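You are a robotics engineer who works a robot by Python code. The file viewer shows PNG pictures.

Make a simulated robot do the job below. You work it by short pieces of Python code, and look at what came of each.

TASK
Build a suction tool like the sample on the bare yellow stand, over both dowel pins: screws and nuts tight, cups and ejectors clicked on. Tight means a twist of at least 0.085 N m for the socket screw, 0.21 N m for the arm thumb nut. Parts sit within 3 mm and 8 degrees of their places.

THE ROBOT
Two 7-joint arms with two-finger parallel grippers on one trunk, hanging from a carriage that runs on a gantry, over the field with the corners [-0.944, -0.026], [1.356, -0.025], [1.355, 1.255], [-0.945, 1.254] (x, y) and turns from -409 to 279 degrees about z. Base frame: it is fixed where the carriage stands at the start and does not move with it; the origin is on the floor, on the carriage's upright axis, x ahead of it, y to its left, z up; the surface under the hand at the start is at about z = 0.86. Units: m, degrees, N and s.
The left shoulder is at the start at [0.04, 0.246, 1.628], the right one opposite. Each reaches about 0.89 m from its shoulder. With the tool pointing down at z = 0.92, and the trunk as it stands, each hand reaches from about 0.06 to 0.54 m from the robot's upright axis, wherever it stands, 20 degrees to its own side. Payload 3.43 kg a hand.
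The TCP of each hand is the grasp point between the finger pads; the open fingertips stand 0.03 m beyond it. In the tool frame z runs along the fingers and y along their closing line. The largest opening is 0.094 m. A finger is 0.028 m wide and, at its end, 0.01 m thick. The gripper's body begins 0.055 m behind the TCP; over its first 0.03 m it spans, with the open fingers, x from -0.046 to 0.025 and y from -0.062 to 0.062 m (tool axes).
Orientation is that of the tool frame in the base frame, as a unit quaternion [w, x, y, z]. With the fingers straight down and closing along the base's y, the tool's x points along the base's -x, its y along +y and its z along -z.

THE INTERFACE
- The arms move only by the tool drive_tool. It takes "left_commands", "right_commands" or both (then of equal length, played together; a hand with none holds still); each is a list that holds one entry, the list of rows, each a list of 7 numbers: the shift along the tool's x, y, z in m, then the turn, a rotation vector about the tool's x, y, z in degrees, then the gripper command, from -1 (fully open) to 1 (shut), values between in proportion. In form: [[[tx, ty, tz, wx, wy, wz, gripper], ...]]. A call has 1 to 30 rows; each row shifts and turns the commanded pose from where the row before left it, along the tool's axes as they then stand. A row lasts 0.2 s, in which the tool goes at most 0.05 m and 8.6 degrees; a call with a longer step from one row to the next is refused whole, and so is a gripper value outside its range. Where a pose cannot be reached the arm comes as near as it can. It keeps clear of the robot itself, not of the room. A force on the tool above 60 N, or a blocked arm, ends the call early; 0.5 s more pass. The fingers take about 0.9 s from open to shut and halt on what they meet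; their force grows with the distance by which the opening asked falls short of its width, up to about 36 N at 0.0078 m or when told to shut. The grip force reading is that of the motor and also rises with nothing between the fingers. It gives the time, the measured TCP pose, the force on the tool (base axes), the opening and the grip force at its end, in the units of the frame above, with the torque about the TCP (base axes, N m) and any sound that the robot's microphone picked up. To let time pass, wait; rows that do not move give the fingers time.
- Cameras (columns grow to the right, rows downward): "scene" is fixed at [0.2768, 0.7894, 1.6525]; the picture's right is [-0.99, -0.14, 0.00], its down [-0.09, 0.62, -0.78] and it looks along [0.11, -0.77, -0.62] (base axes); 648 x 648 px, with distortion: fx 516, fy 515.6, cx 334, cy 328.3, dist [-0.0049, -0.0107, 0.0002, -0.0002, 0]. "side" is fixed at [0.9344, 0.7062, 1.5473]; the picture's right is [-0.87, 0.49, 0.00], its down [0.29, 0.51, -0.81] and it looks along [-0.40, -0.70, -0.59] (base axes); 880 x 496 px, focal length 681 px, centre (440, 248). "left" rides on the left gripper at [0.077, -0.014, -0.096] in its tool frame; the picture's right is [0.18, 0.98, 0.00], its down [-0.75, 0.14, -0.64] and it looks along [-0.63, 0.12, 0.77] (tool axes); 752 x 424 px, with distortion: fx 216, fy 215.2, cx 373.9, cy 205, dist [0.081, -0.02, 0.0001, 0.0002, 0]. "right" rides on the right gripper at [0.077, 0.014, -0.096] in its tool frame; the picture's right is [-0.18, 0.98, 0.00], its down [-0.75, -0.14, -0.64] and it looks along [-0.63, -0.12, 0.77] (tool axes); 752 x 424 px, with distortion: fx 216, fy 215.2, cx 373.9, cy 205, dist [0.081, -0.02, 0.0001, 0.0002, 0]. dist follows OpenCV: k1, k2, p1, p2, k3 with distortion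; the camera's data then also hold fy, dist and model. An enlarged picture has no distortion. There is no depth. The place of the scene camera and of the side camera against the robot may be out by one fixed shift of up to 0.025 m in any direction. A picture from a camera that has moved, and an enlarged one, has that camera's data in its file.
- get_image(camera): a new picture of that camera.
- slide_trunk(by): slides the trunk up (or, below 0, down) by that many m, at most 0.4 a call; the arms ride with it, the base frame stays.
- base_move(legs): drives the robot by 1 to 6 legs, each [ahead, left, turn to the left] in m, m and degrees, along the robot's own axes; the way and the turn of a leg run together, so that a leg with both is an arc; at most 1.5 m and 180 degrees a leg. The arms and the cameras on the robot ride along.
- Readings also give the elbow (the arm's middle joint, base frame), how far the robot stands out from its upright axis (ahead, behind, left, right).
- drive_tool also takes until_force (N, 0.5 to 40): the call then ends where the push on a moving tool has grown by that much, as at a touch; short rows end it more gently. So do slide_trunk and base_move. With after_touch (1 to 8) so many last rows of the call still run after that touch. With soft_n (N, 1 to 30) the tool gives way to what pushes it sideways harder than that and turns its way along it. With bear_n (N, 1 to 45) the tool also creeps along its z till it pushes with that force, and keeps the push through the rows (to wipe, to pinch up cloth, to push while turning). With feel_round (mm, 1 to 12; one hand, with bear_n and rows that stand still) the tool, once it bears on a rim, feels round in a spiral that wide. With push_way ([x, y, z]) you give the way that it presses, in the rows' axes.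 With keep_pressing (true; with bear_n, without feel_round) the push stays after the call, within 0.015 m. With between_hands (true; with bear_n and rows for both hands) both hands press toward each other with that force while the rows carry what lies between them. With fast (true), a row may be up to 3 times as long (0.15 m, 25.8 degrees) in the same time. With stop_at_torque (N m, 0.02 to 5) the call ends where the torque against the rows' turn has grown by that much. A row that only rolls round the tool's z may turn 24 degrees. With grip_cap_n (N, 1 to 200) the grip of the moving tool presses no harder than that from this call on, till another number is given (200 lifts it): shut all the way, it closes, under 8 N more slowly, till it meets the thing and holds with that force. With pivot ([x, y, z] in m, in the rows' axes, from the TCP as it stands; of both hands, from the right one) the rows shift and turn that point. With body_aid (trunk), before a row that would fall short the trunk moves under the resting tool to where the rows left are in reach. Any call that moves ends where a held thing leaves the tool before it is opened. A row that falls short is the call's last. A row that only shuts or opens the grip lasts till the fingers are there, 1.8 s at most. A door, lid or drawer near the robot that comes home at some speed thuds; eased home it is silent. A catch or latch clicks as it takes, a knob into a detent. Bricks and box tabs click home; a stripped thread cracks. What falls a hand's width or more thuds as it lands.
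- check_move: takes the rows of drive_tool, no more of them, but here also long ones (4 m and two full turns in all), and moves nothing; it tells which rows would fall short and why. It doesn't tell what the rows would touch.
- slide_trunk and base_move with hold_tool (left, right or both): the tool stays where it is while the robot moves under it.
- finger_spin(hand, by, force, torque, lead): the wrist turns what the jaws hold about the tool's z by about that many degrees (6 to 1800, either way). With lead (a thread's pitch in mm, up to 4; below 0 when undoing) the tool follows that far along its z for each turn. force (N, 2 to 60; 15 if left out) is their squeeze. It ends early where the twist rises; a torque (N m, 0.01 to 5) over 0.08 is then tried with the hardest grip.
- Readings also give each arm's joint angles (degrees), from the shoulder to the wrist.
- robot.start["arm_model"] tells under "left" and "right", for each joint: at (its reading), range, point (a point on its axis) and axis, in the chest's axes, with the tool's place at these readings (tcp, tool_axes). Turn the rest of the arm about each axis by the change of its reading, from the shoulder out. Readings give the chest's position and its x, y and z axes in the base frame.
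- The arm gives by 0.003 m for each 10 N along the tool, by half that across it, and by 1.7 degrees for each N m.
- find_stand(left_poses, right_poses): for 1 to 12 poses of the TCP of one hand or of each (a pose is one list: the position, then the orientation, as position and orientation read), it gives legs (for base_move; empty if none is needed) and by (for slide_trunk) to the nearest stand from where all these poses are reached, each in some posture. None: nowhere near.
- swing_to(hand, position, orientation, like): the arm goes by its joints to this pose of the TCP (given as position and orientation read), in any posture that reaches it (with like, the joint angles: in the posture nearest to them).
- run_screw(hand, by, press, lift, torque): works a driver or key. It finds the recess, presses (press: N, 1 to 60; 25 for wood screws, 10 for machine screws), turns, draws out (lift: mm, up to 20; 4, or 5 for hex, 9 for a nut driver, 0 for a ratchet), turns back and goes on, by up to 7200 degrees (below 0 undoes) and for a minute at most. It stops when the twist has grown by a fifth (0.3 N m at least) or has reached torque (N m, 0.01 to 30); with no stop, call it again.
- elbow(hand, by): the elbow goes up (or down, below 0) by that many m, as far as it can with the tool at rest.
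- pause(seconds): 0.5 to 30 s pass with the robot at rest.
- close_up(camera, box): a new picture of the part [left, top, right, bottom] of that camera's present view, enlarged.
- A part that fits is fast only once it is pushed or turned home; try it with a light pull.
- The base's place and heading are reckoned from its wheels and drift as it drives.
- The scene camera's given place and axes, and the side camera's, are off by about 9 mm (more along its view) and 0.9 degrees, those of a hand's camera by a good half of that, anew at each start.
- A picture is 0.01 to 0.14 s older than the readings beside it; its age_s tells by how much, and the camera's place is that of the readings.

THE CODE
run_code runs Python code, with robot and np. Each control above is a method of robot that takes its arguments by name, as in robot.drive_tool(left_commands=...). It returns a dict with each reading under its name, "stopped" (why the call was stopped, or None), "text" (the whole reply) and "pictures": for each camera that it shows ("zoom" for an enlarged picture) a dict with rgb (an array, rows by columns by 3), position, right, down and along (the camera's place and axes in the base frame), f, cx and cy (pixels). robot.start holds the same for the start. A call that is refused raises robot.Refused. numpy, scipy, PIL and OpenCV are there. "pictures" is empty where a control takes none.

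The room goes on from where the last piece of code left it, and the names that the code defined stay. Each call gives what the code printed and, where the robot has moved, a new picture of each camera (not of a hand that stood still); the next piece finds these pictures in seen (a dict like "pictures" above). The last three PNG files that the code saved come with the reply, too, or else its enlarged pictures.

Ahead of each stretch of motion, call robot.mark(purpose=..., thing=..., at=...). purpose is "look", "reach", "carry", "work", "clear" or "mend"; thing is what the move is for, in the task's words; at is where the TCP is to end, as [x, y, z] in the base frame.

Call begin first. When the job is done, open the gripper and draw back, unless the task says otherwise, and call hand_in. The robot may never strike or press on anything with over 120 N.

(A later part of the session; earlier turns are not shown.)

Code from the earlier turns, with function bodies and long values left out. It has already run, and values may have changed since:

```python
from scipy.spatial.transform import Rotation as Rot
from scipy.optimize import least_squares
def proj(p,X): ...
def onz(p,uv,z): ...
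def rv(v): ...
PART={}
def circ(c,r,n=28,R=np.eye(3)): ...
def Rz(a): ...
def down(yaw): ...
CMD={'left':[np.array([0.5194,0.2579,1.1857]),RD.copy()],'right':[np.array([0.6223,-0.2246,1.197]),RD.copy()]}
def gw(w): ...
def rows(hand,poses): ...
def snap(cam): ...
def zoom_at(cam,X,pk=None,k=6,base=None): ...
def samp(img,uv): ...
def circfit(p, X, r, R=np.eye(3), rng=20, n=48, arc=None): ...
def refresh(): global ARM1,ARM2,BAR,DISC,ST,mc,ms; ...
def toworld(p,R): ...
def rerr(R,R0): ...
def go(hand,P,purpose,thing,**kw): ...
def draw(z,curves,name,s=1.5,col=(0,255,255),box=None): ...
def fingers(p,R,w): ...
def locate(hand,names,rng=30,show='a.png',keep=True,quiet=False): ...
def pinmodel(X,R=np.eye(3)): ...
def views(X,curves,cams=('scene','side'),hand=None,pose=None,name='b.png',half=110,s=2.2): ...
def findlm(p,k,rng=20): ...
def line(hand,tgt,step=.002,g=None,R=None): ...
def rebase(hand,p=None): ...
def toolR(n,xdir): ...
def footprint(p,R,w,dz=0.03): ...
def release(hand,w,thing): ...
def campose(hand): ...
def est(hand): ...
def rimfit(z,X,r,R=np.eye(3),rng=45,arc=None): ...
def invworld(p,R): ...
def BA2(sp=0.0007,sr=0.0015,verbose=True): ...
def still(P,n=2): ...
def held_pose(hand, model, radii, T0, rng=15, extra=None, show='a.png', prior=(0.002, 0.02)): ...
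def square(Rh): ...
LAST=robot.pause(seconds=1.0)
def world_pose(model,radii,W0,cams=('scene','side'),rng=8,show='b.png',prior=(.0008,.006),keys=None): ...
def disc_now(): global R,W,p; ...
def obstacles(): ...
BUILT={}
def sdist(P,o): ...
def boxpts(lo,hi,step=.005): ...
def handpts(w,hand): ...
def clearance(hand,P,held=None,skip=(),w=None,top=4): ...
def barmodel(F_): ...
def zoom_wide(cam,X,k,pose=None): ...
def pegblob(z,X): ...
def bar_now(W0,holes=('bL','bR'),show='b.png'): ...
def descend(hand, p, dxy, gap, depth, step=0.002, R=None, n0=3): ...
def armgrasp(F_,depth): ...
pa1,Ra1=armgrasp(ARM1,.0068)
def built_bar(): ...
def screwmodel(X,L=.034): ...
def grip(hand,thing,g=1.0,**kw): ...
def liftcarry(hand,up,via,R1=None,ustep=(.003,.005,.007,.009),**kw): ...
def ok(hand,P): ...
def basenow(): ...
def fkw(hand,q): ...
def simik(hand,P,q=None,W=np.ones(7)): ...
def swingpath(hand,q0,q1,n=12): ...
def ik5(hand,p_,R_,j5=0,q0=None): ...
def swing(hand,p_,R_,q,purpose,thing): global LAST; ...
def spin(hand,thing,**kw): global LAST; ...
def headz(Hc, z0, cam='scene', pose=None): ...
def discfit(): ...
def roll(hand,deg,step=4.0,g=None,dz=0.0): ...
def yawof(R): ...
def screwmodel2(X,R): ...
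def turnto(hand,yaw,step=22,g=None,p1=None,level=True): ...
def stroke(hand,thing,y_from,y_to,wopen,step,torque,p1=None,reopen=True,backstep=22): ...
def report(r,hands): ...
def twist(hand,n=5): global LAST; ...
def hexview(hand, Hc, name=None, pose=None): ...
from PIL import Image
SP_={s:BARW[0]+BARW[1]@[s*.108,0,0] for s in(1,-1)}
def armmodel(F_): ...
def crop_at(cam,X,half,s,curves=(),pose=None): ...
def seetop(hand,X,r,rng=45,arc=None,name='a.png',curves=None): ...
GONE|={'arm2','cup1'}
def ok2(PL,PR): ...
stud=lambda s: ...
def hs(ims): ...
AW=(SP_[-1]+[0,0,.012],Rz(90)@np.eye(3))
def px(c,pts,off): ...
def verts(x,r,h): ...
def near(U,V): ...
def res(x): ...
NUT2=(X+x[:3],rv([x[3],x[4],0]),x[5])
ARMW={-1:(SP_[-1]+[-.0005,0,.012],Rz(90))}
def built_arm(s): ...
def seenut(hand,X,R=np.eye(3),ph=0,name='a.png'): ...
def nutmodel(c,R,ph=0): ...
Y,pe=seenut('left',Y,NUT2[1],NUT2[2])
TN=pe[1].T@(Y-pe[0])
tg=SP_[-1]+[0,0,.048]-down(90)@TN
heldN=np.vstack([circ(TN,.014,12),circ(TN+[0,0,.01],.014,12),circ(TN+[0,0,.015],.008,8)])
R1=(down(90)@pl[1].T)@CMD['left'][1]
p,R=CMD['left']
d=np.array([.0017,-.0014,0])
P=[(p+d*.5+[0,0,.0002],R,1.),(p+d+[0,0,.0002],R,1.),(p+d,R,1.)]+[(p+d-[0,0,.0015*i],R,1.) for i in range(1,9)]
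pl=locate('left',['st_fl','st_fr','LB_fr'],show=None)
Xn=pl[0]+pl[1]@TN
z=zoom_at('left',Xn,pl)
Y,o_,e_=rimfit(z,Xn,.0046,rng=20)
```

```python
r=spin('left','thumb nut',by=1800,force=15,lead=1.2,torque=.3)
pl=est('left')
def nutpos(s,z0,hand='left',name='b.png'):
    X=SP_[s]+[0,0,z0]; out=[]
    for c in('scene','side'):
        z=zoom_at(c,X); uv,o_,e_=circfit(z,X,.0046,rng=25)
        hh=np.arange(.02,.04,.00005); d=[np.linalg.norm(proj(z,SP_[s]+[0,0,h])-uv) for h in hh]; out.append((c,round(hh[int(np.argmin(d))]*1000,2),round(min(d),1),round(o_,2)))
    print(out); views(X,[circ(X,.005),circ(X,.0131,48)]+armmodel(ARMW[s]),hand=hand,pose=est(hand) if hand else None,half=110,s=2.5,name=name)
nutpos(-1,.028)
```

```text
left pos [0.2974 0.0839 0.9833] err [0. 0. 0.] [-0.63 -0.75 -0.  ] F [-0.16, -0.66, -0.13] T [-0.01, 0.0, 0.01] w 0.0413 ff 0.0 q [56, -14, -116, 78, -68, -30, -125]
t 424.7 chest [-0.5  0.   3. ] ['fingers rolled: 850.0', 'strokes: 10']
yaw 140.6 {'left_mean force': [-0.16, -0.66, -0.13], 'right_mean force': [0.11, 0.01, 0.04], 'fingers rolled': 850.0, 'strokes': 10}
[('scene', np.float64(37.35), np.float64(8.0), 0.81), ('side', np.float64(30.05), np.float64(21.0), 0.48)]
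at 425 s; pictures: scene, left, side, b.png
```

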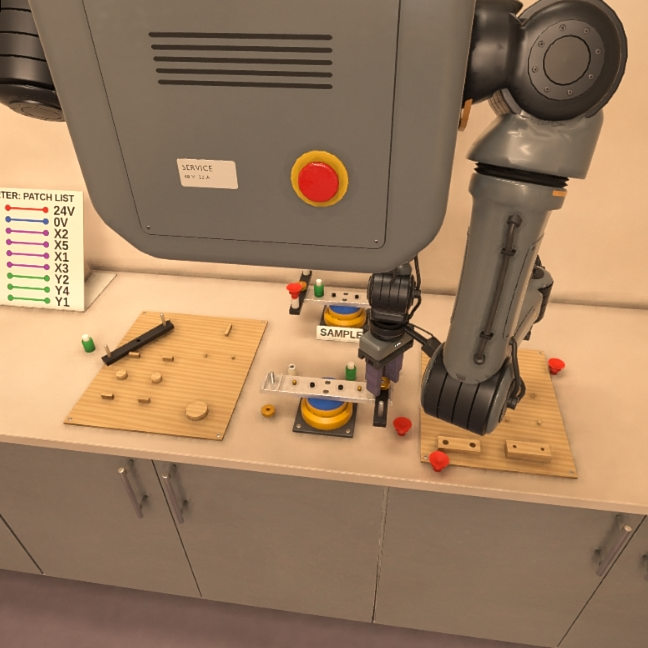

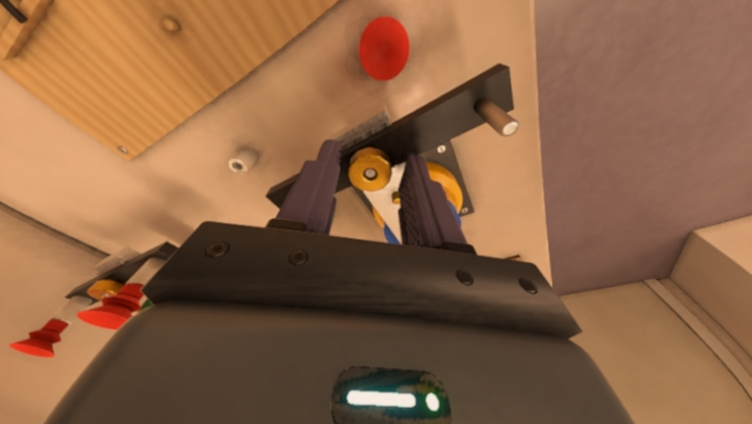

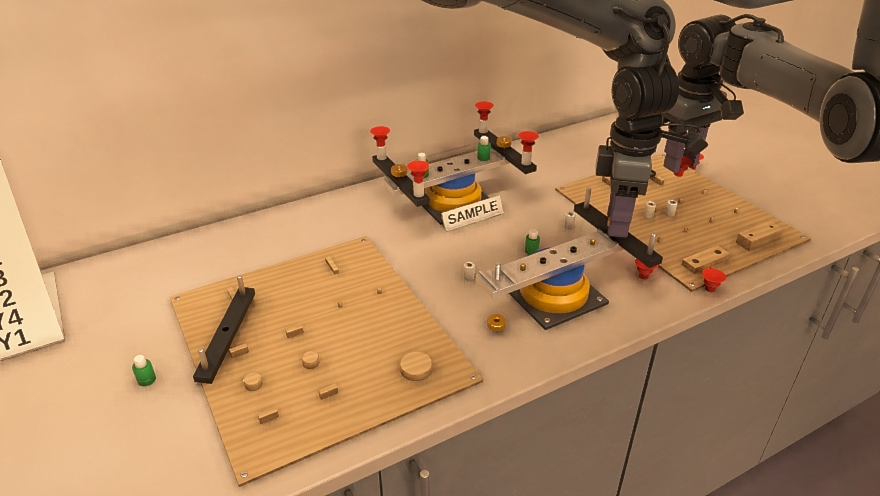

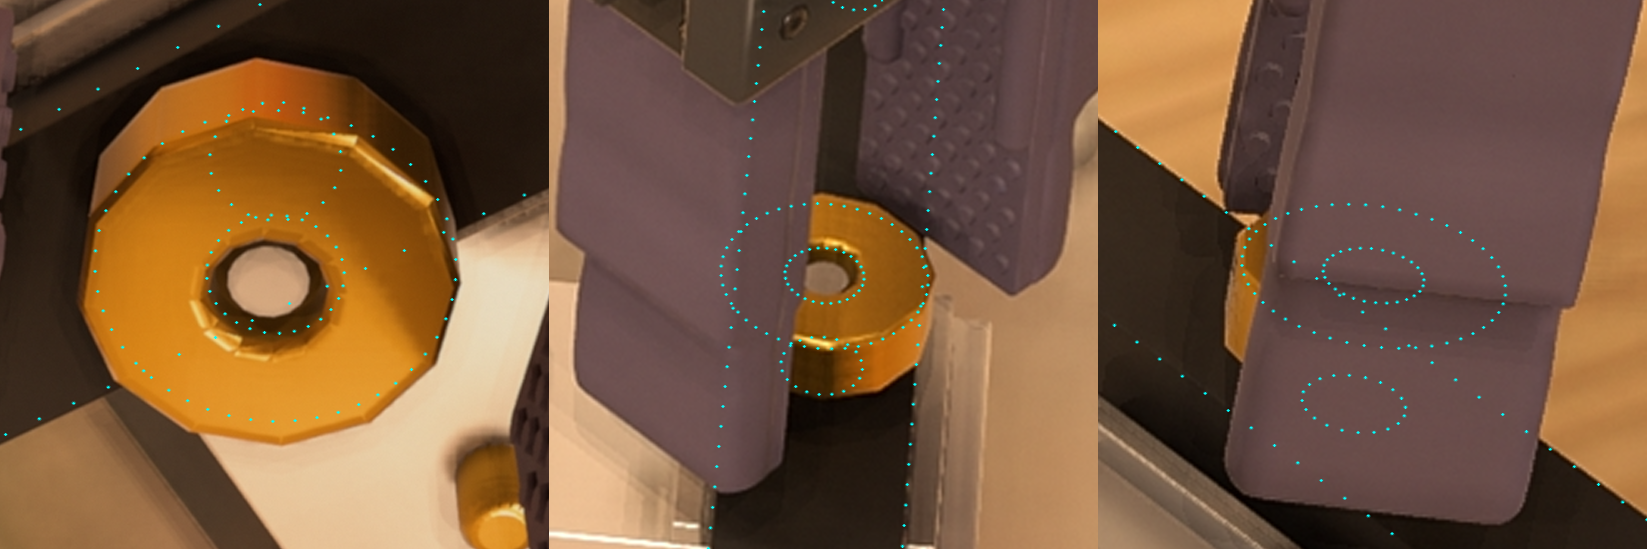

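```python
print(LAST['text'])
q=np.array(LAST['left_joint angles']); print(fkw('left',q)[2].round(3))
pe=est('left')
for dirn in(1,-1):
    P=[(CMD['left'][0],down(140.6+dirn*20*i),0) for i in range(1,14)]
    print(dirn); print(simik('left',P).round().astype(int)[::2])
```

```text
time_s: 424.7
left_position: [0.2968, 0.0848, 0.9833]
left_orientation: [0.008, 0.338, 0.941, -0.003]
left_wrist_force: [0.7, -0.3, 0.2]
left_mean force: [-0.16, -0.66, -0.13]
left_torque: [-0.01, 0.0, 0.01]
left_grip_width: 0.0413
left_finger_force: 0.0
left_joint angles: [55.8, -14.3, -115.8, 78.1, -68.0, -29.5, -124.8]
left_elbow: [0.5473, 0.0032, 1.3533]
right_position: [0.0828, 0.0007, 0.987]
right_orientation: [-0.004, 0.71, 0.705, -0.001]
right_wrist_force: [-0.2, -0.1, -0.8]
right_mean force: [0.11, 0.01, 0.04]
right_torque: [-0.04, 0.02, -0.01]
right_grip_width: 0.0333
right_finger_force: 36.0
right_joint angles: [-17.8, -6.5, 22.2, 107.9, -25.3, -89.0, 2.5]
right_elbow: [0.1921, 0.342, 1.2156]
trunk travel left (down, up): [-0.698, 0.083]
robot x, y, heading: [0.4127, 0.3014, -89.8]
stands out: [0.377, 0.105, 0.316, 0.377]
chest position: [0.4129, 0.3024, 1.5462]
chest axes: [[-0.0011, -1.0, 0.0], [1.0, -0.0011, 0.0], [0.0, 0.0, 1.0]]
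fingers rolled: 850.0
strokes: 10
[[0.586 0.262 1.546]
 [0.659 0.262 1.546]
 [0.634 0.18  1.491]
 [0.548 0.004 1.354]
 [0.29  0.048 1.242]
 [0.295 0.086 1.174]
 [0.295 0.085 1.119]]
1
[[  53  -12 -112   78  -69  -33 -109]
 [  46   -9 -103   77  -74  -40  -74]
 [  40   -8  -95   76  -77  -48  -40]
 [  33   -7  -86   75  -80  -57   -6]
 [  26   -6  -77   74  -82  -66   27]
 [  18   -7  -66   74  -81  -76   57]
 [  10   -6  -58   78  -70  -85   78]]
-1
[[  59  -15 -120   79  -64  -26 -143]
 [  65  -20 -128   81  -58  -19 -176]
 [  72  -25 -136   83  -51  -12 -209]
 [  78  -32 -144   84  -42   -6 -241]
 [  84  -39 -151   85  -33   -1 -273]
 [  89  -47 -159   87  -22    2 -304]
 [  93  -56 -167   87  -11    5 -334]]
at 425 s; pictures: none, as the robot has not moved
```

```python
r=spin('left','thumb nut',by=1200,force=15,lead=1.2,torque=.3)
print(LAST['text'][-300:])
nutpos(-1,.027)
```

```text
STOPPED: the twist at the wrist rose to the torque asked for
left pos [0.2984 0.0827 0.9802] err [0. 0. 0.] [-0.53 -0.88  0.  ] F [-0.15, 0.02, 0.11] T [-0.01, -0.02, 0.03] w 0.0413 ff 0.2 q [46, -10, -103, 75, -74, -41, -30]
t 480.8 chest [-0.5  0.   3. ] ['fingers rolled: 610.0', 'strokes: 6', 'stopped: the twist at the wrist rose to the torque asked for']
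yaw -115.3 {'left_mean force': [-0.15, 0.02, 0.11], 'right_mean force': [0.06, 0.26, -0.11], 'fingers rolled': 610.0, 'strokes': 6}
 0.082]
robot x, y, heading: [0.4127, 0.3014, -89.8]
stands out: [0.35, 0.105, 0.313, 0.377]
chest position: [0.4129, 0.3024, 1.5462]
chest axes: [[-0.0011, -1.0, 0.0], [1.0, -0.0011, 0.0], [0.0, 0.0, 1.0]]
fingers rolled: 610.0
strokes: 6
stopped: the twist at the wrist rose to the torque asked for
[('scene', np.float64(26.65), np.float64(0.3), 1.0), ('side', np.float64(26.95), np.float64(1.2), 1.0)]
at 481 s; pictures: scene, left, side, b.png
```

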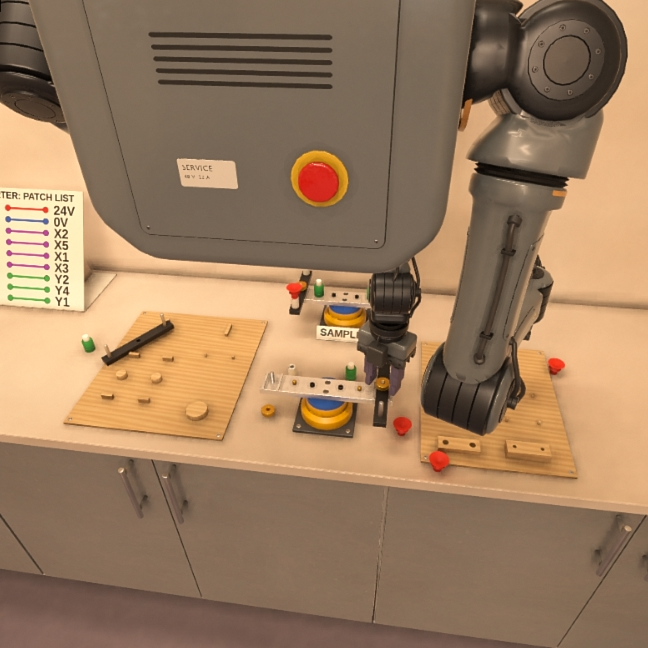

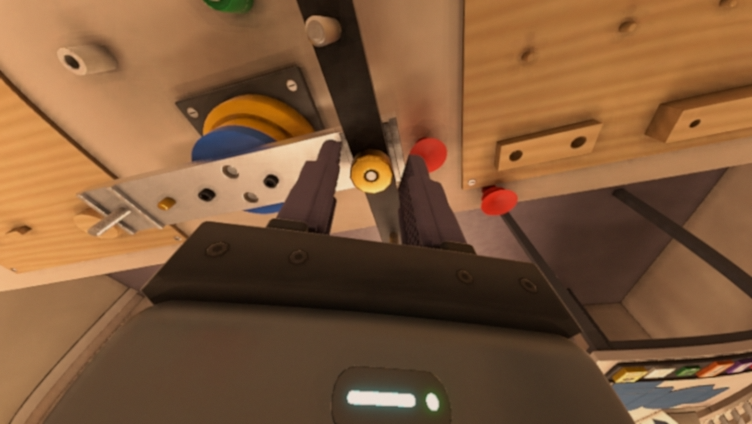

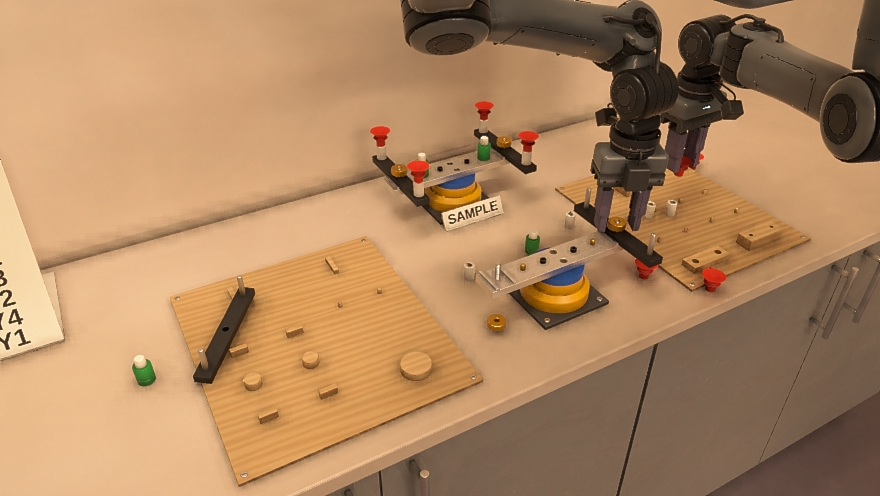

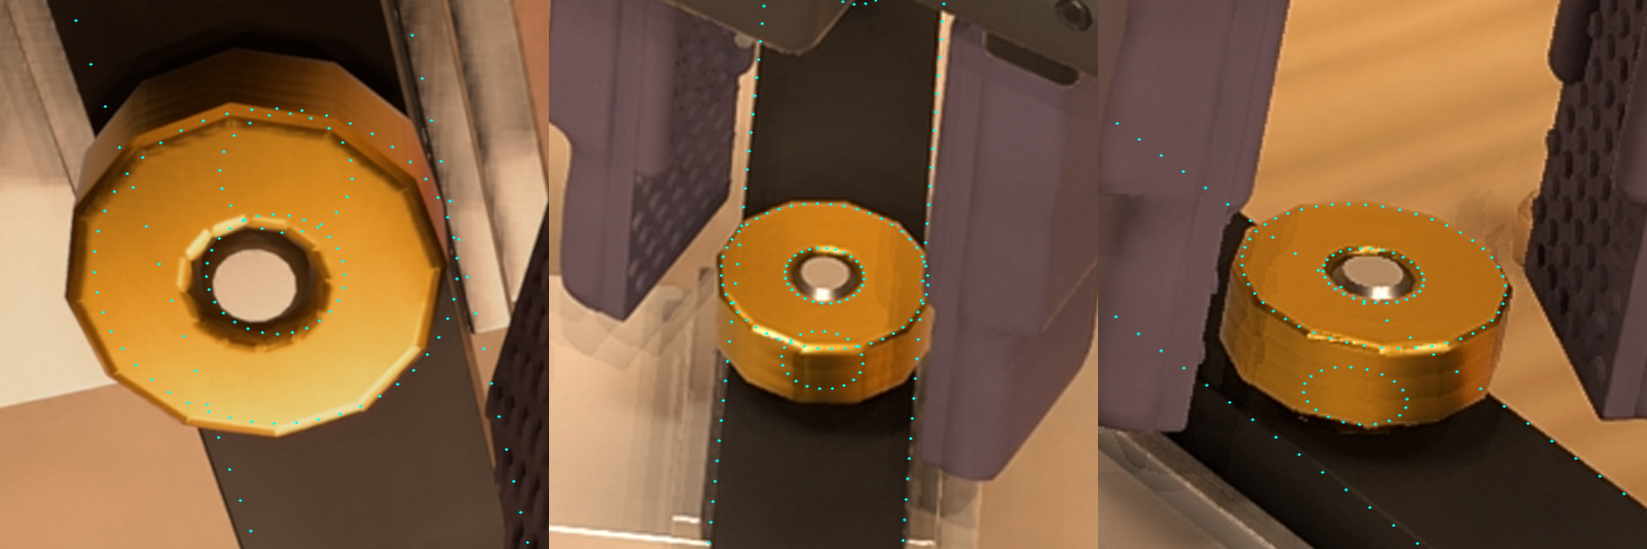

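```python
def pinfit(X,cams=('scene','side'),r=.003,rng=14):
    obs=[];ims=[]
    for c in cams:
        z=zoom_at(c,X); uv,o_,e_=circfit(z,X,r,rng=rng); obs.append((z,uv))
        t=draw(z,[circ(onz(z,uv,X[2]),r,16)],None,s=5,box=(uv[0]-30,uv[1]-25,uv[0]+30,uv[1]+45)); ims.append(t[:345,:295]); print(' ',c,((onz(z,uv,X[2])-X)*1000).round(2),round(o_,2),round(e_,2))
    s=least_squares(lambda x:np.r_[np.concatenate([(proj(z,X+x)-uv)/.5 for z,uv in obs]),x[2]/.0003],np.zeros(3),x_scale=.001); print('pin',(s.x*1000).round(2),s.fun.round(1))
    return X+s.x,hs(ims)
PIN={}; ims=[]
for sy in(1,-1):
    PIN[-1,sy],im=pinfit(SP_[-1]+[0,sy*.072,.0473]); ims.append(im)
Image.fromarray(hs(ims)).save('a.png')
Image.fromarray(hs([draw(zoom_at('side',AW[0]),armmodel(ARMW[-1]),None,s=1.3),draw(zoom_at('scene',AW[0]),armmodel(ARMW[-1]),None,s=1)])).save('b.png')
```

```text
scene [-0.97 -0.73  0.  ] 1.0 1.33
  side [-2.16 -0.77  0.  ] 1.0 0.27
pin [-1.12  0.01  0.72] [ 1.   0.4 -0.8  0.8  2.4]
  scene [-1.62 -7.24  0.  ] 0.4 0.86
  side [-1.17 -0.66  0.  ] 0.96 0.79
pin [-1.86 -2.63  0.47] [  0.   15.9  -5.  -11.1   1.6]
at 481 s; pictures: a.png, b.png
```

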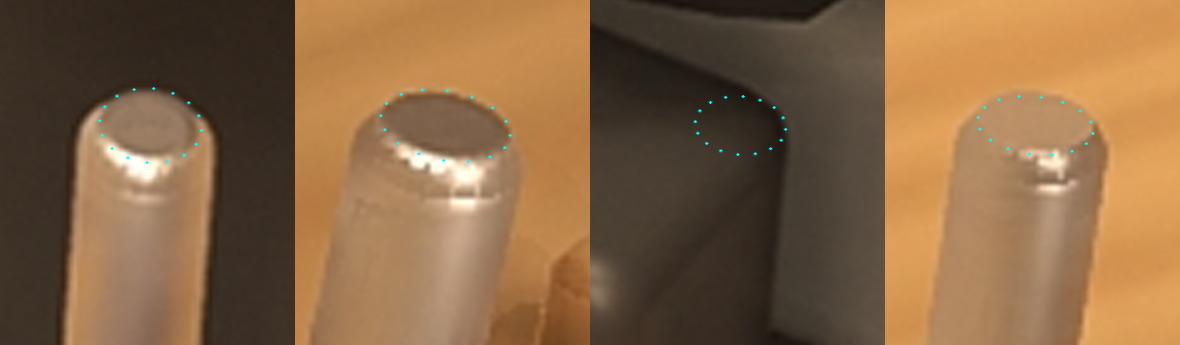

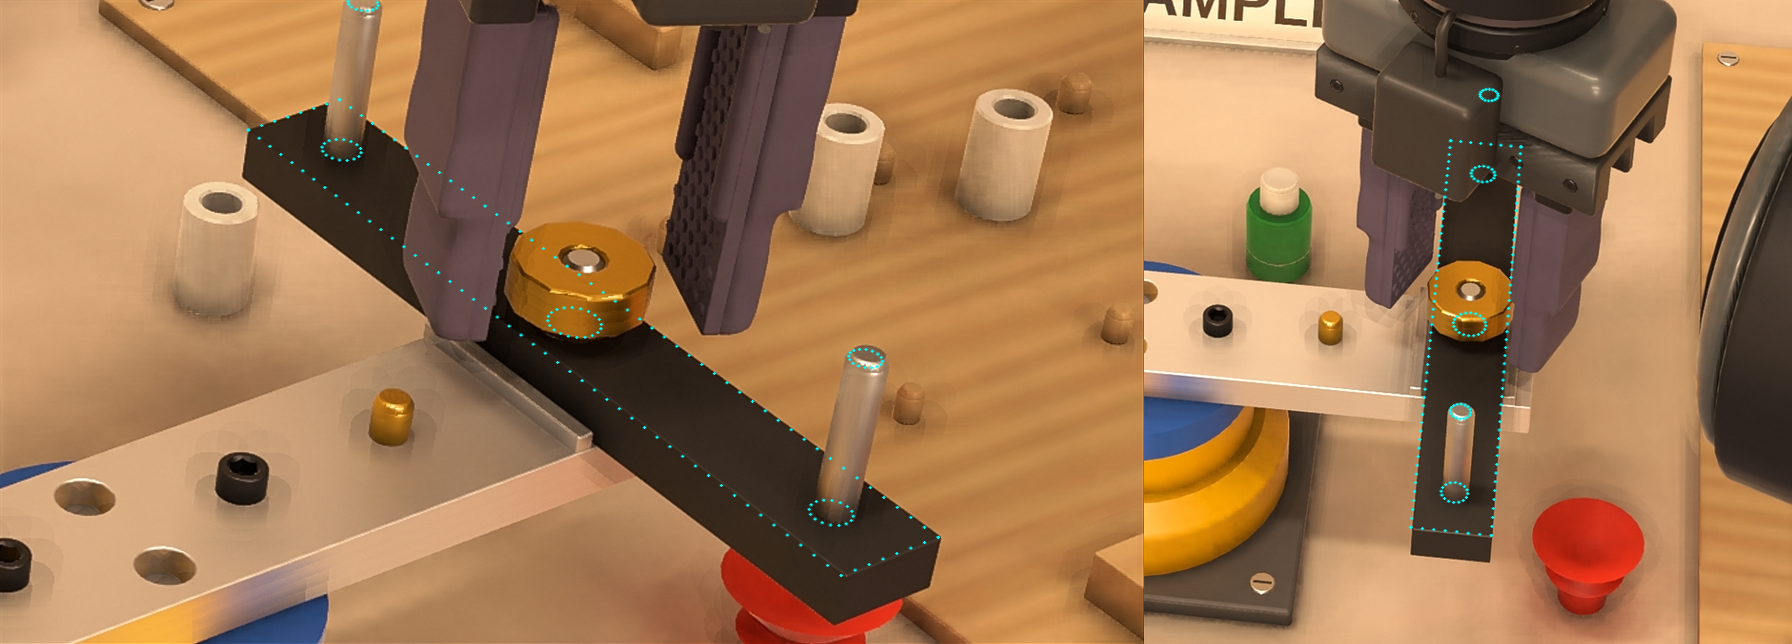

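```python
PIN[-1,1]=SP_[-1]+[-.0011,.072,.048]; PIN[-1,-1]=SP_[-1]+[-.0005,-.072,.048]
BUILT['nut-1']=('c',SP_[-1]+[0,0,.027],.014,.015)
pe=est('left'); CMD['left']=[pe[0],pe[1]]
p,R=CMD['left']; S1=PART['sl1']
def planyaw(hand,via,yaw1,up=0,R1=None,g=None,rot=(0,1),**kw):
    # like liftcarry, but the yaw runs the given way round (yaw1 unwrapped from the present yaw)
    p,R=CMD[hand]; y0=yawof(R); d=yaw1-y0; E0=Rot.from_matrix(R@down(y0).T).as_rotvec(); E1=np.zeros(3) if R1 is None else Rot.from_matrix(R1@down(yaw1).T).as_rotvec()
    assert abs(d)<179
    Rt=rv(E1)@down(yaw1)
    return liftcarry(hand,up,via,Rt,g=g,rot=rot,**kw)
for yw in(-30,0,30):
    P=planyaw('left',[p+[.03,-.005,.035],np.array([.44,.02,1.0]),S1+[0,0,.085],S1+[0,0,.036]],yw,up=.012,g=gw(.027),rot=(0,.92),ustep=(.005,.007))
    clearance('left',P); Q=simik('left',P); print(Q[::4].round().astype(int),Q[-1].round()); ok('left',P)
    sv=CMD['left']; CMD['left']=[S1+[0,0,.018],down(yw)]
    tg=PIN[-1,-1]+[0,0,.006+.025+.018]
    P2=liftcarry('left',.012,[S1+[-.005,0,.125],tg+[.04,-.005,.012],tg],down(yw+45),rot=(.1,.9)); Q2=simik('left',P2,Q[-1]); print(len(P2),Q2[::4].round().astype(int),Q2[-1].round()); CMD['left']=sv
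```

```text
16 rows; clearance mm: [('nut-1', np.float64(5.1), 0), ('sl1', np.float64(7.8), 15), ('myarm-1', np.float64(8.4), 0), ('stud-1', np.float64(11.5), 2)]
[[  46  -10 -103   76  -75  -41  -29]
 [  46   -1  -97   88  -83  -44   -8]
 [  45   13  -91   94  -80  -45    9]
 [  41   24  -86   91  -71  -44   18]] [ 38.  23. -86.  83. -60. -44.  16.]
16 every row is in reach
13 [[ 37  22 -87  80 -57 -43  13]
 [ 38  24 -83  89 -68 -45  25]
 [ 40   8 -78  89 -91 -49  76]
 [ 41  -8 -79  72 -88 -51  89]] [ 41.  -8. -79.  72. -88. -51.  89.]
19 rows; clearance mm: [('nut-1', np.float64(5.1), 0), ('sl1', np.float64(7.8), 18), ('myarm-1', np.float64(8.4), 0), ('stud-1', np.float64(11.5), 2)]
[[  46  -10 -103   76  -75  -41  -29]
 [  46   -2  -97   87  -83  -44   -5]
 [  44    9  -91   92  -83  -46   17]
 [  40   19  -85   94  -79  -47   34]
 [  35   24  -79   88  -69  -47   46]] [ 34.  23. -81.  83. -61. -47.  42.]
19 every row is in reach
13 [[ 33  22 -82  80 -58 -46  39]
 [ 34  24 -77  88 -70 -48  52]
 [ 37   8 -73  88 -94 -53 104]
 [ 38  -8 -75  71 -90 -55 117]] [ 38.  -8. -75.  71. -90. -55. 117.]
23 rows; clearance mm: [('nut-1', np.float64(5.1), 0), ('sl1', np.float64(7.8), 22), ('myarm-1', np.float64(8.4), 0), ('stud-1', np.float64(11.6), 2)]
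[[  46  -10 -103   76  -75  -41  -29]
 [  45   -3  -97   85  -83  -44   -4]
 [  43    5  -91   90  -85  -47   20]
 [  40   14  -85   93  -83  -48   41]
 [  37   20  -79   93  -79  -49   59]
 [  31   24  -74   87  -70  -50   72]] [ 30.  23. -75.  82. -62. -50.  69.]
23 every row is in reach
13 [[ 30  22 -76  80 -59 -49  66]
 [ 30  23 -71  88 -72 -52  78]
 [ 34   7 -69  87 -97 -56 133]
 [ 35  -9 -72  71 -92 -59 146]] [ 35.  -9. -72.  71. -92. -59. 146.]
at 481 s; pictures: scene, side
```

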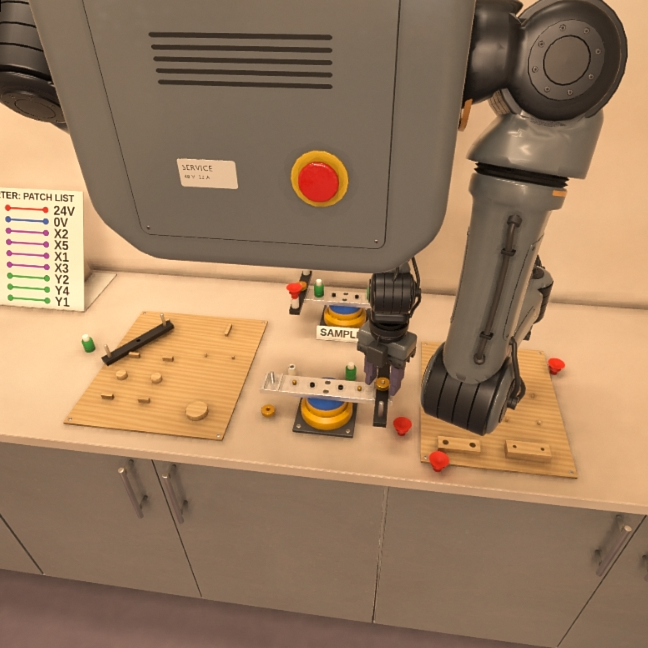

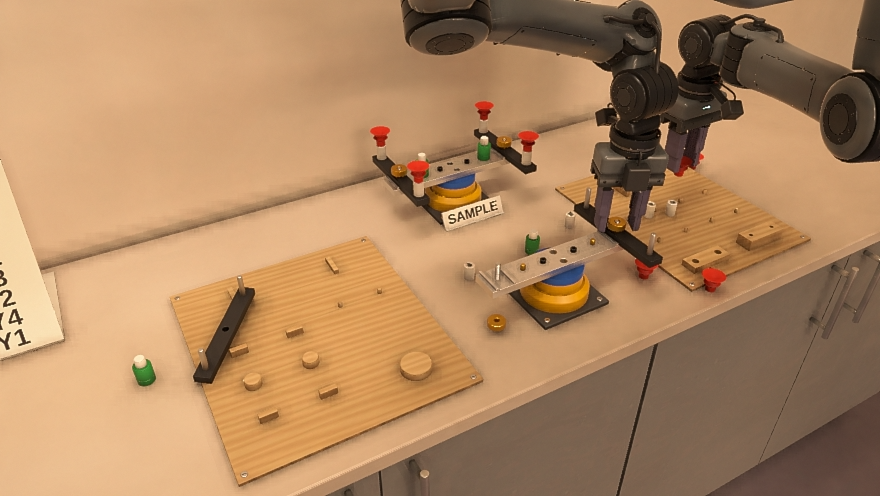

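```python
P0=liftcarry('left',.012,[p+[.012,-.003,.05]],None,g=gw(.027),gs=(.3,1),ustep=(.005,.007))
clearance('left',P0); qa=simik('left',P0)[-1]; print(qa.round())
for yw,j5,h in((50,-20,.085),(50,0,.085),(90,-20,.085),(20,-20,.085),(50,-20,.036)):
    qb,e=ik5('left',S1+[0,0,h],down(yw),j5,q0=[0,25,-45,100,j5,-70,50]); SPth=swingpath('left',qa,qb,16)
    sv=CMD['left']; CMD['left']=[P0[-1][0],P0[-1][1]]
    print(yw,j5,qb.round(),round(e,1)); clearance('left',SPth,w=.027); CMD['left']=sv
    print(np.array([np.r_[s[0],np.degrees(np.arccos(-s[1][2,2]))] for s in SPth[1::2]]).round(3).T)
```

```text
5 rows; clearance mm: [('nut-1', np.float64(5.1), 0), ('myarm-1', np.float64(8.4), 0), ('peg-1', np.float64(13.3), 0), ('stud-1', np.float64(15.1), 0)]
[ 49.  -8. -99.  85. -85. -41. -20.]
50 -20 [ -9.   6. -26.  98. -20. -87.   6.] 0.0
16 rows; clearance mm: [('nut-1', np.float64(43.3), 0), ('apin-1-1', np.float64(43.9), 11), ('stud-1', np.float64(44.3), 0), ('mybar', np.float64(50.5), 15)]
[[ 2.5200e-01  2.1500e-01  2.0300e-01  2.1800e-01  2.6000e-01  3.2500e-01
   4.0700e-01  4.9800e-01]
 [ 9.1000e-02  7.9000e-02  4.8000e-02  1.0000e-02 -2.4000e-02 -4.4000e-02
  -4.3000e-02 -1.7000e-02]
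 [ 1.0490e+00  1.0700e+00  1.0840e+00  1.0840e+00  1.0680e+00  1.0390e+00
   1.0040e+00  9.7000e-01]
 [ 1.1439e+01  2.0641e+01  2.6081e+01  2.7502e+01  2.5017e+01  1.9100e+01
   1.0479e+01  0.0000e+00]]
50 0 [-10.   6. -30.  99.  -0. -87. -10.] 0.0
16 rows; clearance mm: [('nut-1', np.float64(42.6), 0), ('stud-1', np.float64(43.6), 0), ('mybar', np.float64(50.5), 15), ('smcup11', np.float64(51.4), 15)]
[[ 2.4500e-01  2.0200e-01  1.8800e-01  2.0500e-01  2.5100e-01  3.2100e-01
   4.0600e-01  4.9800e-01]
 [ 9.3000e-02  7.9000e-02  4.4000e-02  2.0000e-03 -3.5000e-02 -5.5000e-02
  -4.9000e-02 -1.7000e-02]
 [ 1.0490e+00  1.0720e+00  1.0880e+00  1.0890e+00  1.0720e+00  1.0410e+00
   1.0040e+00  9.7000e-01]
 [ 1.2849e+01  2.3011e+01  2.8869e+01  3.0156e+01  2.7093e+01  2.0369e+01
   1.0971e+01  0.0000e+00]]
90 -20 [ -9.   6. -26.  98. -20. -87.  46.] 0.0
16 rows; clearance mm: [('apin-1-1', np.float64(43.2), 11), ('nut-1', np.float64(43.3), 0), ('stud-1', np.float64(44.3), 0), ('sl1', np.float64(55.2), 15)]
[[ 2.5200e-01  2.1500e-01  2.0300e-01  2.1800e-01  2.6000e-01  3.2500e-01
   4.0700e-01  4.9800e-01]
 [ 9.1000e-02  7.9000e-02  4.8000e-02  1.0000e-02 -2.4000e-02 -4.4000e-02
  -4.3000e-02 -1.7000e-02]
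 [ 1.0490e+00  1.0700e+00  1.0840e+00  1.0840e+00  1.0680e+00  1.0390e+00
   1.0040e+00  9.7000e-01]
 [ 1.1439e+01  2.0641e+01  2.6080e+01  2.7502e+01  2.5017e+01  1.9100e+01
   1.0479e+01  0.0000e+00]]
20 -20 [ -9.   6. -26.  98. -20. -87. -24.] 0.0
16 rows; clearance mm: [('nut-1', np.float64(43.3), 0), ('apin-1-1', np.float64(43.4), 11), ('stud-1', np.float64(44.3), 0), ('mybar', np.float64(47.8), 15)]
[[ 2.5200e-01  2.1500e-01  2.0300e-01  2.1800e-01  2.6000e-01  3.2500e-01
   4.0700e-01  4.9800e-01]
 [ 9.1000e-02  7.9000e-02  4.8000e-02  1.0000e-02 -2.4000e-02 -4.4000e-02
  -4.3000e-02 -1.7000e-02]
 [ 1.0490e+00  1.0700e+00  1.0840e+00  1.0840e+00  1.0680e+00  1.0390e+00
   1.0040e+00  9.7000e-01]
 [ 1.1439e+01  2.0641e+01  2.6080e+01  2.7502e+01  2.5017e+01  1.9100e+01
   1.0479e+01  0.0000e+00]]
50 -20 [ -6.   8. -30.  89. -20. -79.  10.] 0.0
16 rows; clearance mm: [('sl1', np.float64(7.8), 15), ('apin-1-1', np.float64(17.7), 10), ('ej1', np.float64(28.2), 14), ('myarm-1', np.float64(28.3), 11)]
[[ 2.5900e-01  2.2600e-01  2.1600e-01  2.3000e-01  2.6900e-01  3.3000e-01
   4.0800e-01  4.9800e-01]
 [ 8.7000e-02  7.3000e-02  4.5000e-02  1.0000e-02 -2.2000e-02 -4.1000e-02
  -4.0000e-02 -1.7000e-02]
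 [ 1.0420e+00  1.0540e+00  1.0580e+00  1.0500e+00  1.0290e+00  9.9600e-01
   9.5700e-01  9.2100e-01]
 [ 1.0272e+01  1.8570e+01  2.3470e+01  2.4793e+01  2.2638e+01  1.7384e+01
   9.6100e+00  0.0000e+00]]
at 481 s; pictures: none, as the robot has not moved
```

```python
def chk(hand,W):
    a=robot.check_move(**{hand+'_commands':[rows(hand,[(np.array(p_),R_,0) for p_,R_ in W])]}); print(a['text'][:400])
tg=PIN[-1,-1]+[0,0,.049]
for y1,y2 in((-30,15),(0,45),(-60,-30),(-90,-90)):
    W=[(p+[0,0,.015],R),(p+[.03,-.005,.035],down(-115+(y1+115)*.2)),([.44,.02,1.0],down(-115+(y1+115)*.6)),(S1+[0,0,.085],down(-115+(y1+115)*.9)),(S1+[0,0,.018],down(y1)),(S1+[-.005,0,.10],down(y1)),((S1+tg)/2+[0,0,.075],down((y1+y2)/2)),(tg+[.04,-.005,.012],down(y2)),(tg,down(y2)),(tg-[0,0,.042],down(y2)),(tg+[0,0,0],down(y2)),([.5,0,1.03],down((y2+54)/2)),(pa1+[0,0,.09],Ra1),(pa1,Ra1)]
    print(y1,y2,end=' '); chk('left',W)
```

```text
-30 15 every row is in reach
0 45 every row is in reach
-60 -30 every row is in reach
-90 -90 every row is in reach
at 481 s; pictures: scene, side
```

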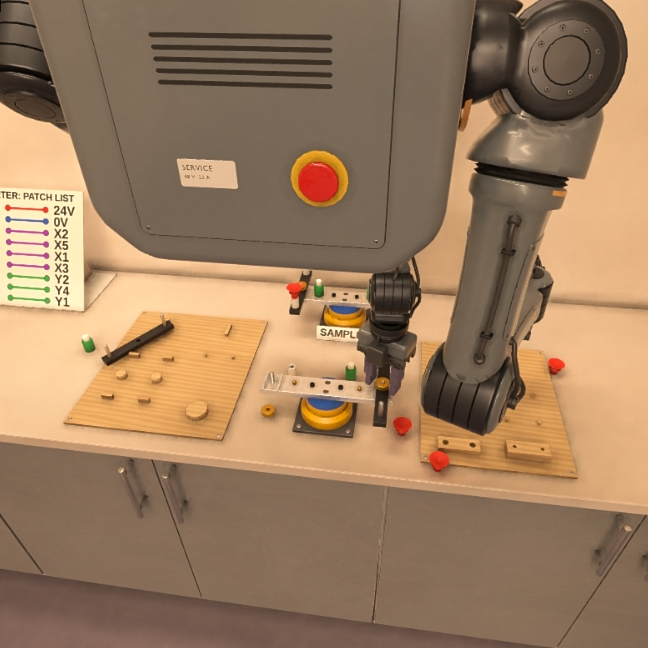

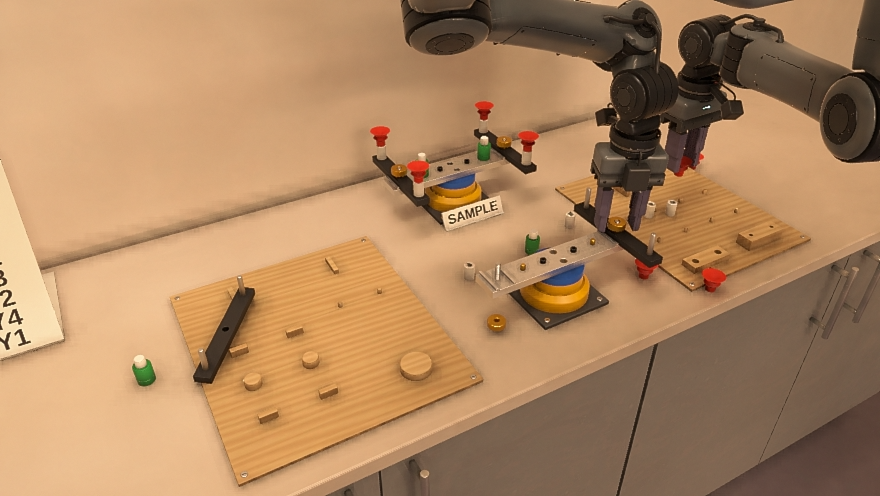

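```python
P=planyaw('left',[p+[.03,-.005,.038],np.array([.44,.02,1.0]),S1+[0,0,.085],S1+[0,0,.036]],-10,up=.015,g=gw(.027),rot=(0,.92),gs=(.2,.8),ustep=(.006,.009))
clearance('left',P); go('left',still(P,1),'reach','white sleeve')
slc=lambda Y:[circ(Y,.0048,20),circ(Y-[0,0,.025],.0085,28)]
Y,pe=seetop('left',S1,.0083,rng=35,curves=slc)
```

```text
18 rows; clearance mm: [('nut-1', np.float64(5.1), 0), ('sl1', np.float64(7.8), 17), ('myarm-1', np.float64(8.9), 0), ('peg-1', np.float64(13.8), 0)]
left pos [ 0.4996 -0.0169  0.9209] err [ 1.4 -0.2 -0. ] [ 0.2  -0.36  0.32] F [-0.2, 0.5, 0.1] T [0.0, -0.01, 0.01] w 0.0275 ff 0.0 q [49, 21, -104, 83, -56, -34, 47]
t 485.1 chest [-0.5  0.   3.4] []
top vs model [-0.09  0.59  0.  ] vs tcp [ -0.29   0.64 -36.01] 0.94 1.25 | est-cmd [ 0.2  -0.05  0.01] [ 0.02 -0.25  0.33]
at 485 s; pictures: scene, left, side, a.png
```

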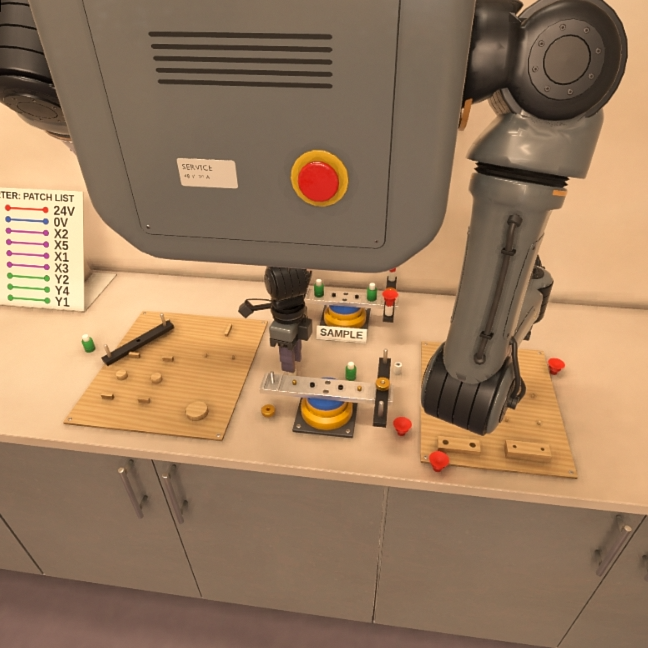

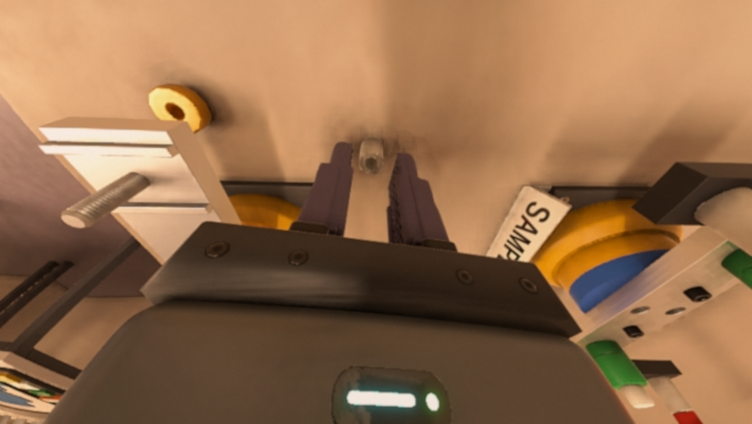

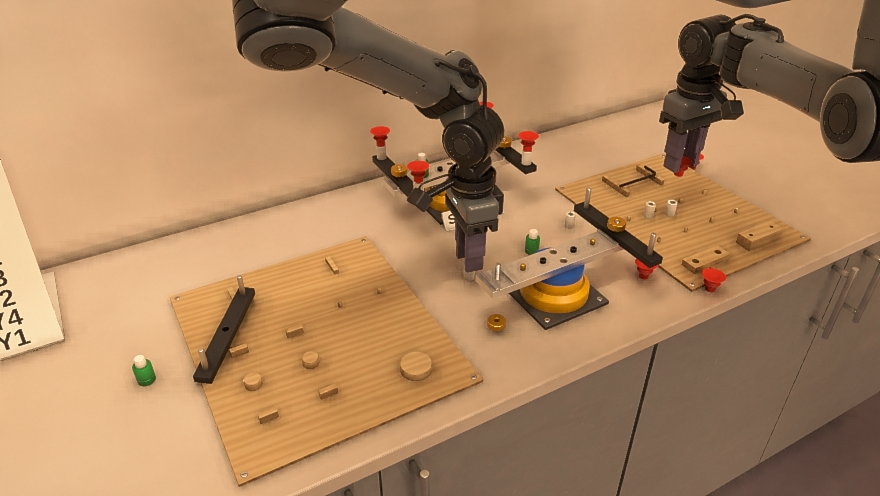

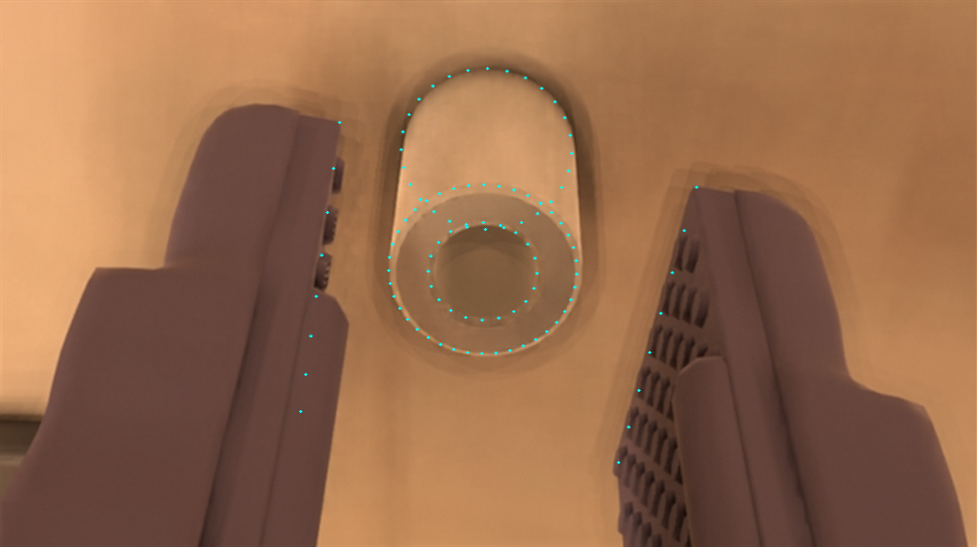

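```python
def sinkgrip(hand,Y,pe,tz,thing,gain=.8,step=.004,**kw):
    d=(Y+[0,0,tz])-pe[0]; R1=(down(yawof(pe[1]))@pe[1].T)@CMD[hand][1]
    P=descend(hand,pe[0],d[:2]*gain,.008,-d[2]-.008,step=step,R=R1,n0=2)
    P=P+[P[-1],(P[-1][0],P[-1][1],1.0)]
    return go(hand,P,'reach',thing,**kw)
sinkgrip('left',Y,pe,.018,'white sleeve'); GONE.add('sl1')
def sleeve_in_hand(hand,T0,name='a.png'):
    I=(np.zeros(3),np.eye(3)); z=zoom_at(hand,T0,I); Y,o_,e_=rimfit(z,T0,.0047,rng=30)
    B=Y+[0,0,.025]; n=48; a=np.linspace(0,2*np.pi,n,endpoint=False); Yb,o2,e2=rimfit(z,B,.0085,rng=10,arc=np.cos(a)>.25)
    print('top',(Y*1000).round(2),round(o_,2),round(e_,2),'bottom',(Yb*1000).round(2),round(o2,2),round(e2,2))
    draw(z,[circ(Y,.0047),circ(Y,.0083),circ(Yb,.0085)],name,s=1.3); return Y,Yb
TS1,TSb=sleeve_in_hand('left',np.array([0,0,.018]))
```

```text
left pos [ 0.4955 -0.0159  0.9054] err [-2.6  0.3  2.5] [ 0.03 -0.13  0.21] F [-0.09, -0.3, 0.02] T [-0.01, -0.03, 0.0] w 0.0155 ff 36.5 q [48, 20, -104, 80, -53, -34, 44]
t 487.4 chest [-0.5  0.   3.4] []
top [ 2.92 -0.13 18.  ] 0.75 0.59 bottom [ 2.77 -0.1  43.  ] 1.0 0.32
at 487 s; pictures: scene, left, side, a.png
```

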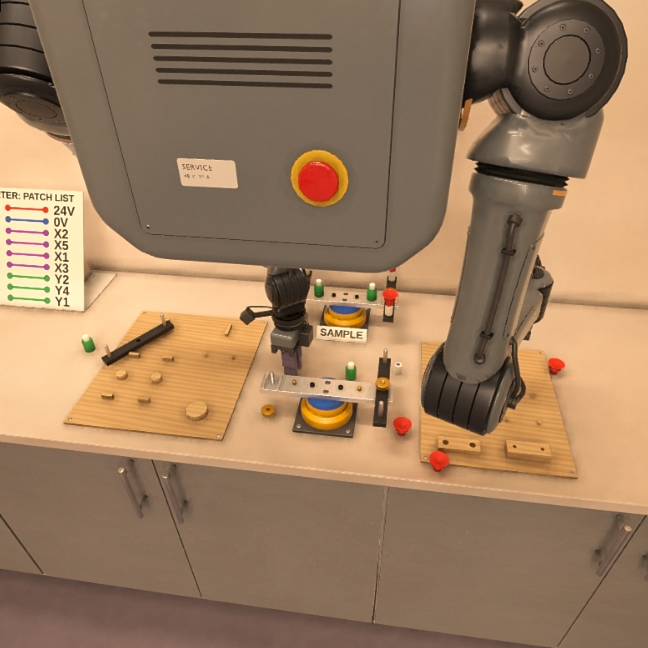

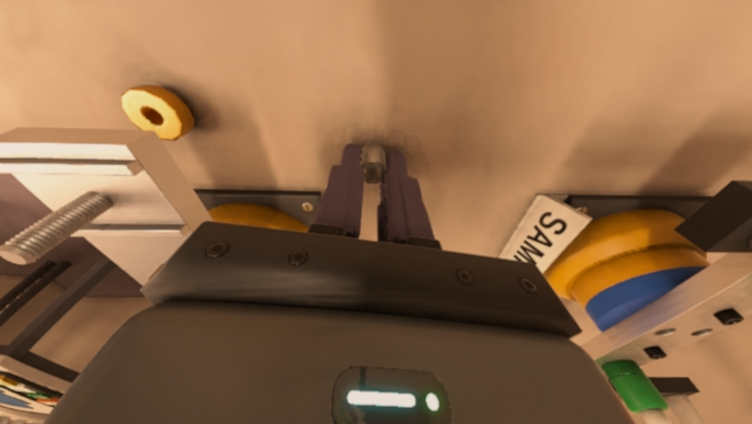

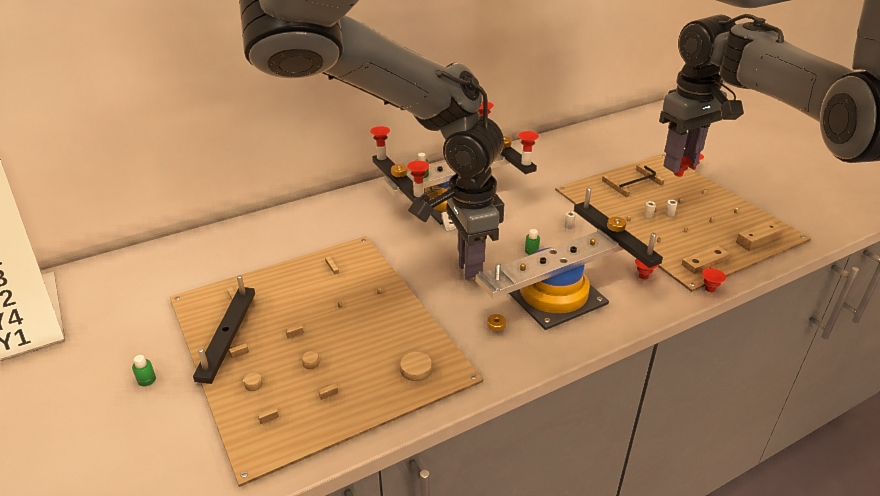

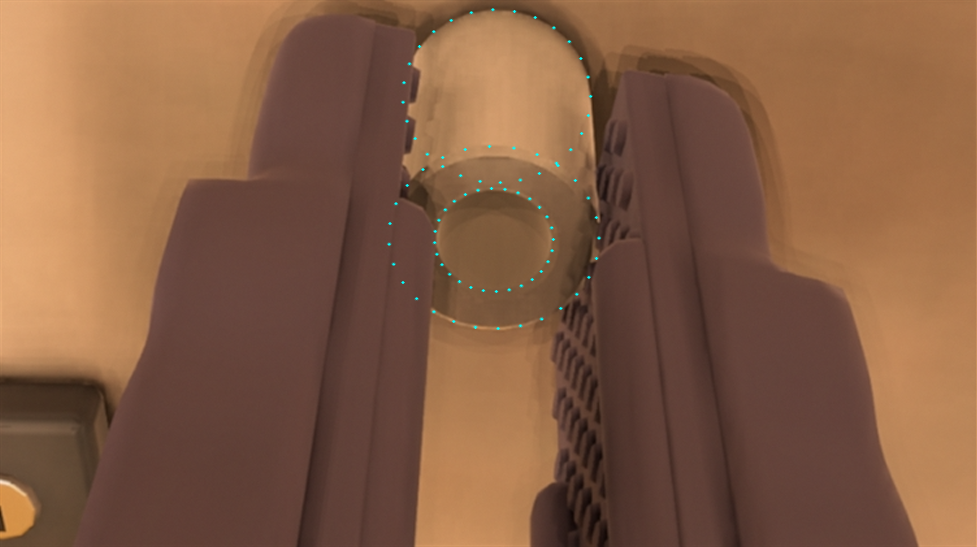

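```python
pe=est('left'); TS1,TSb=sleeve_in_hand('left',np.array([.0013,0,pe[0][2]-S1[2]]),name=None)
rebase('left',pe[0]); p,R=CMD['left']; R1=down(40); tg=PIN[-1,-1]+[0,0,.007]-R1@TSb
P=liftcarry('left',.012,[p+[-.005,0,.105],tg+[.04,-.005,.012],tg],R1,rot=(.1,.9))
heldS=np.vstack([circ(TS1,.0085,8),circ(TSb,.0085,8)])
clearance('left',P,held=heldS,w=.017); go('left',still(P,1),'carry','white sleeve')
def overpin(hand,Tt,Tb,pin,rt=.0083,rb=.0085,names=('st_fl','st_fr','st_bl','st_br','RB_fr','RB_br','LB_fr','LB_br','smF'),half=100):
    pl=locate(hand,list(names),show=None); T=pl[0]+pl[1]@Tt; B=pl[0]+pl[1]@Tb; print('bottom vs pin',((B-pin)*1000).round(2))
    views(B,[circ(T,rt),circ(B,rb),circ(pin,.003,16),circ(pin-[0,0,.003],.004,16)],hand=hand,pose=pl,half=half,s=270/half); return pl,B
pl,B=overpin('left',TS1,TSb,PIN[-1,-1])
```

```text
top [ 1.84  0.07 19.8 ] 0.75 0.41 bottom [ 1.86  0.06 44.8 ] 1.0 0.3
13 rows; clearance mm: [('table', np.float64(2.0), 0), ('apin-1-1', np.float64(8.9), 12), ('mybar', np.float64(29.3), 0), ('peg1', np.float64(33.4), 0)]
left pos [0.2944 0.0144 1.0306] err [-1.   4.4 -2.1] [-0.18 -0.19 -0.04] F [0.1, -0.2, -0.4] T [0.0, 0.01, 0.0] w 0.0154 ff 36.3 q [62, -11, -108, 77, -73, -24, 129]
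t 490.7 chest [-0.5  0.   2.5] []
L45 used {'st_br': 0.3, 'RB_fr': 0.2, 'smF': 0.3} 
  true [0.2947 0.0132 1.0314] vs read [ 0.4 -1.2  0.8] vs cmd [-0.67  3.17 -1.27] [-0.27 -0.28  0.04]
bottom vs pin [-0.45  2.96  5.73]
at 491 s; pictures: scene, left, side, b.png
```

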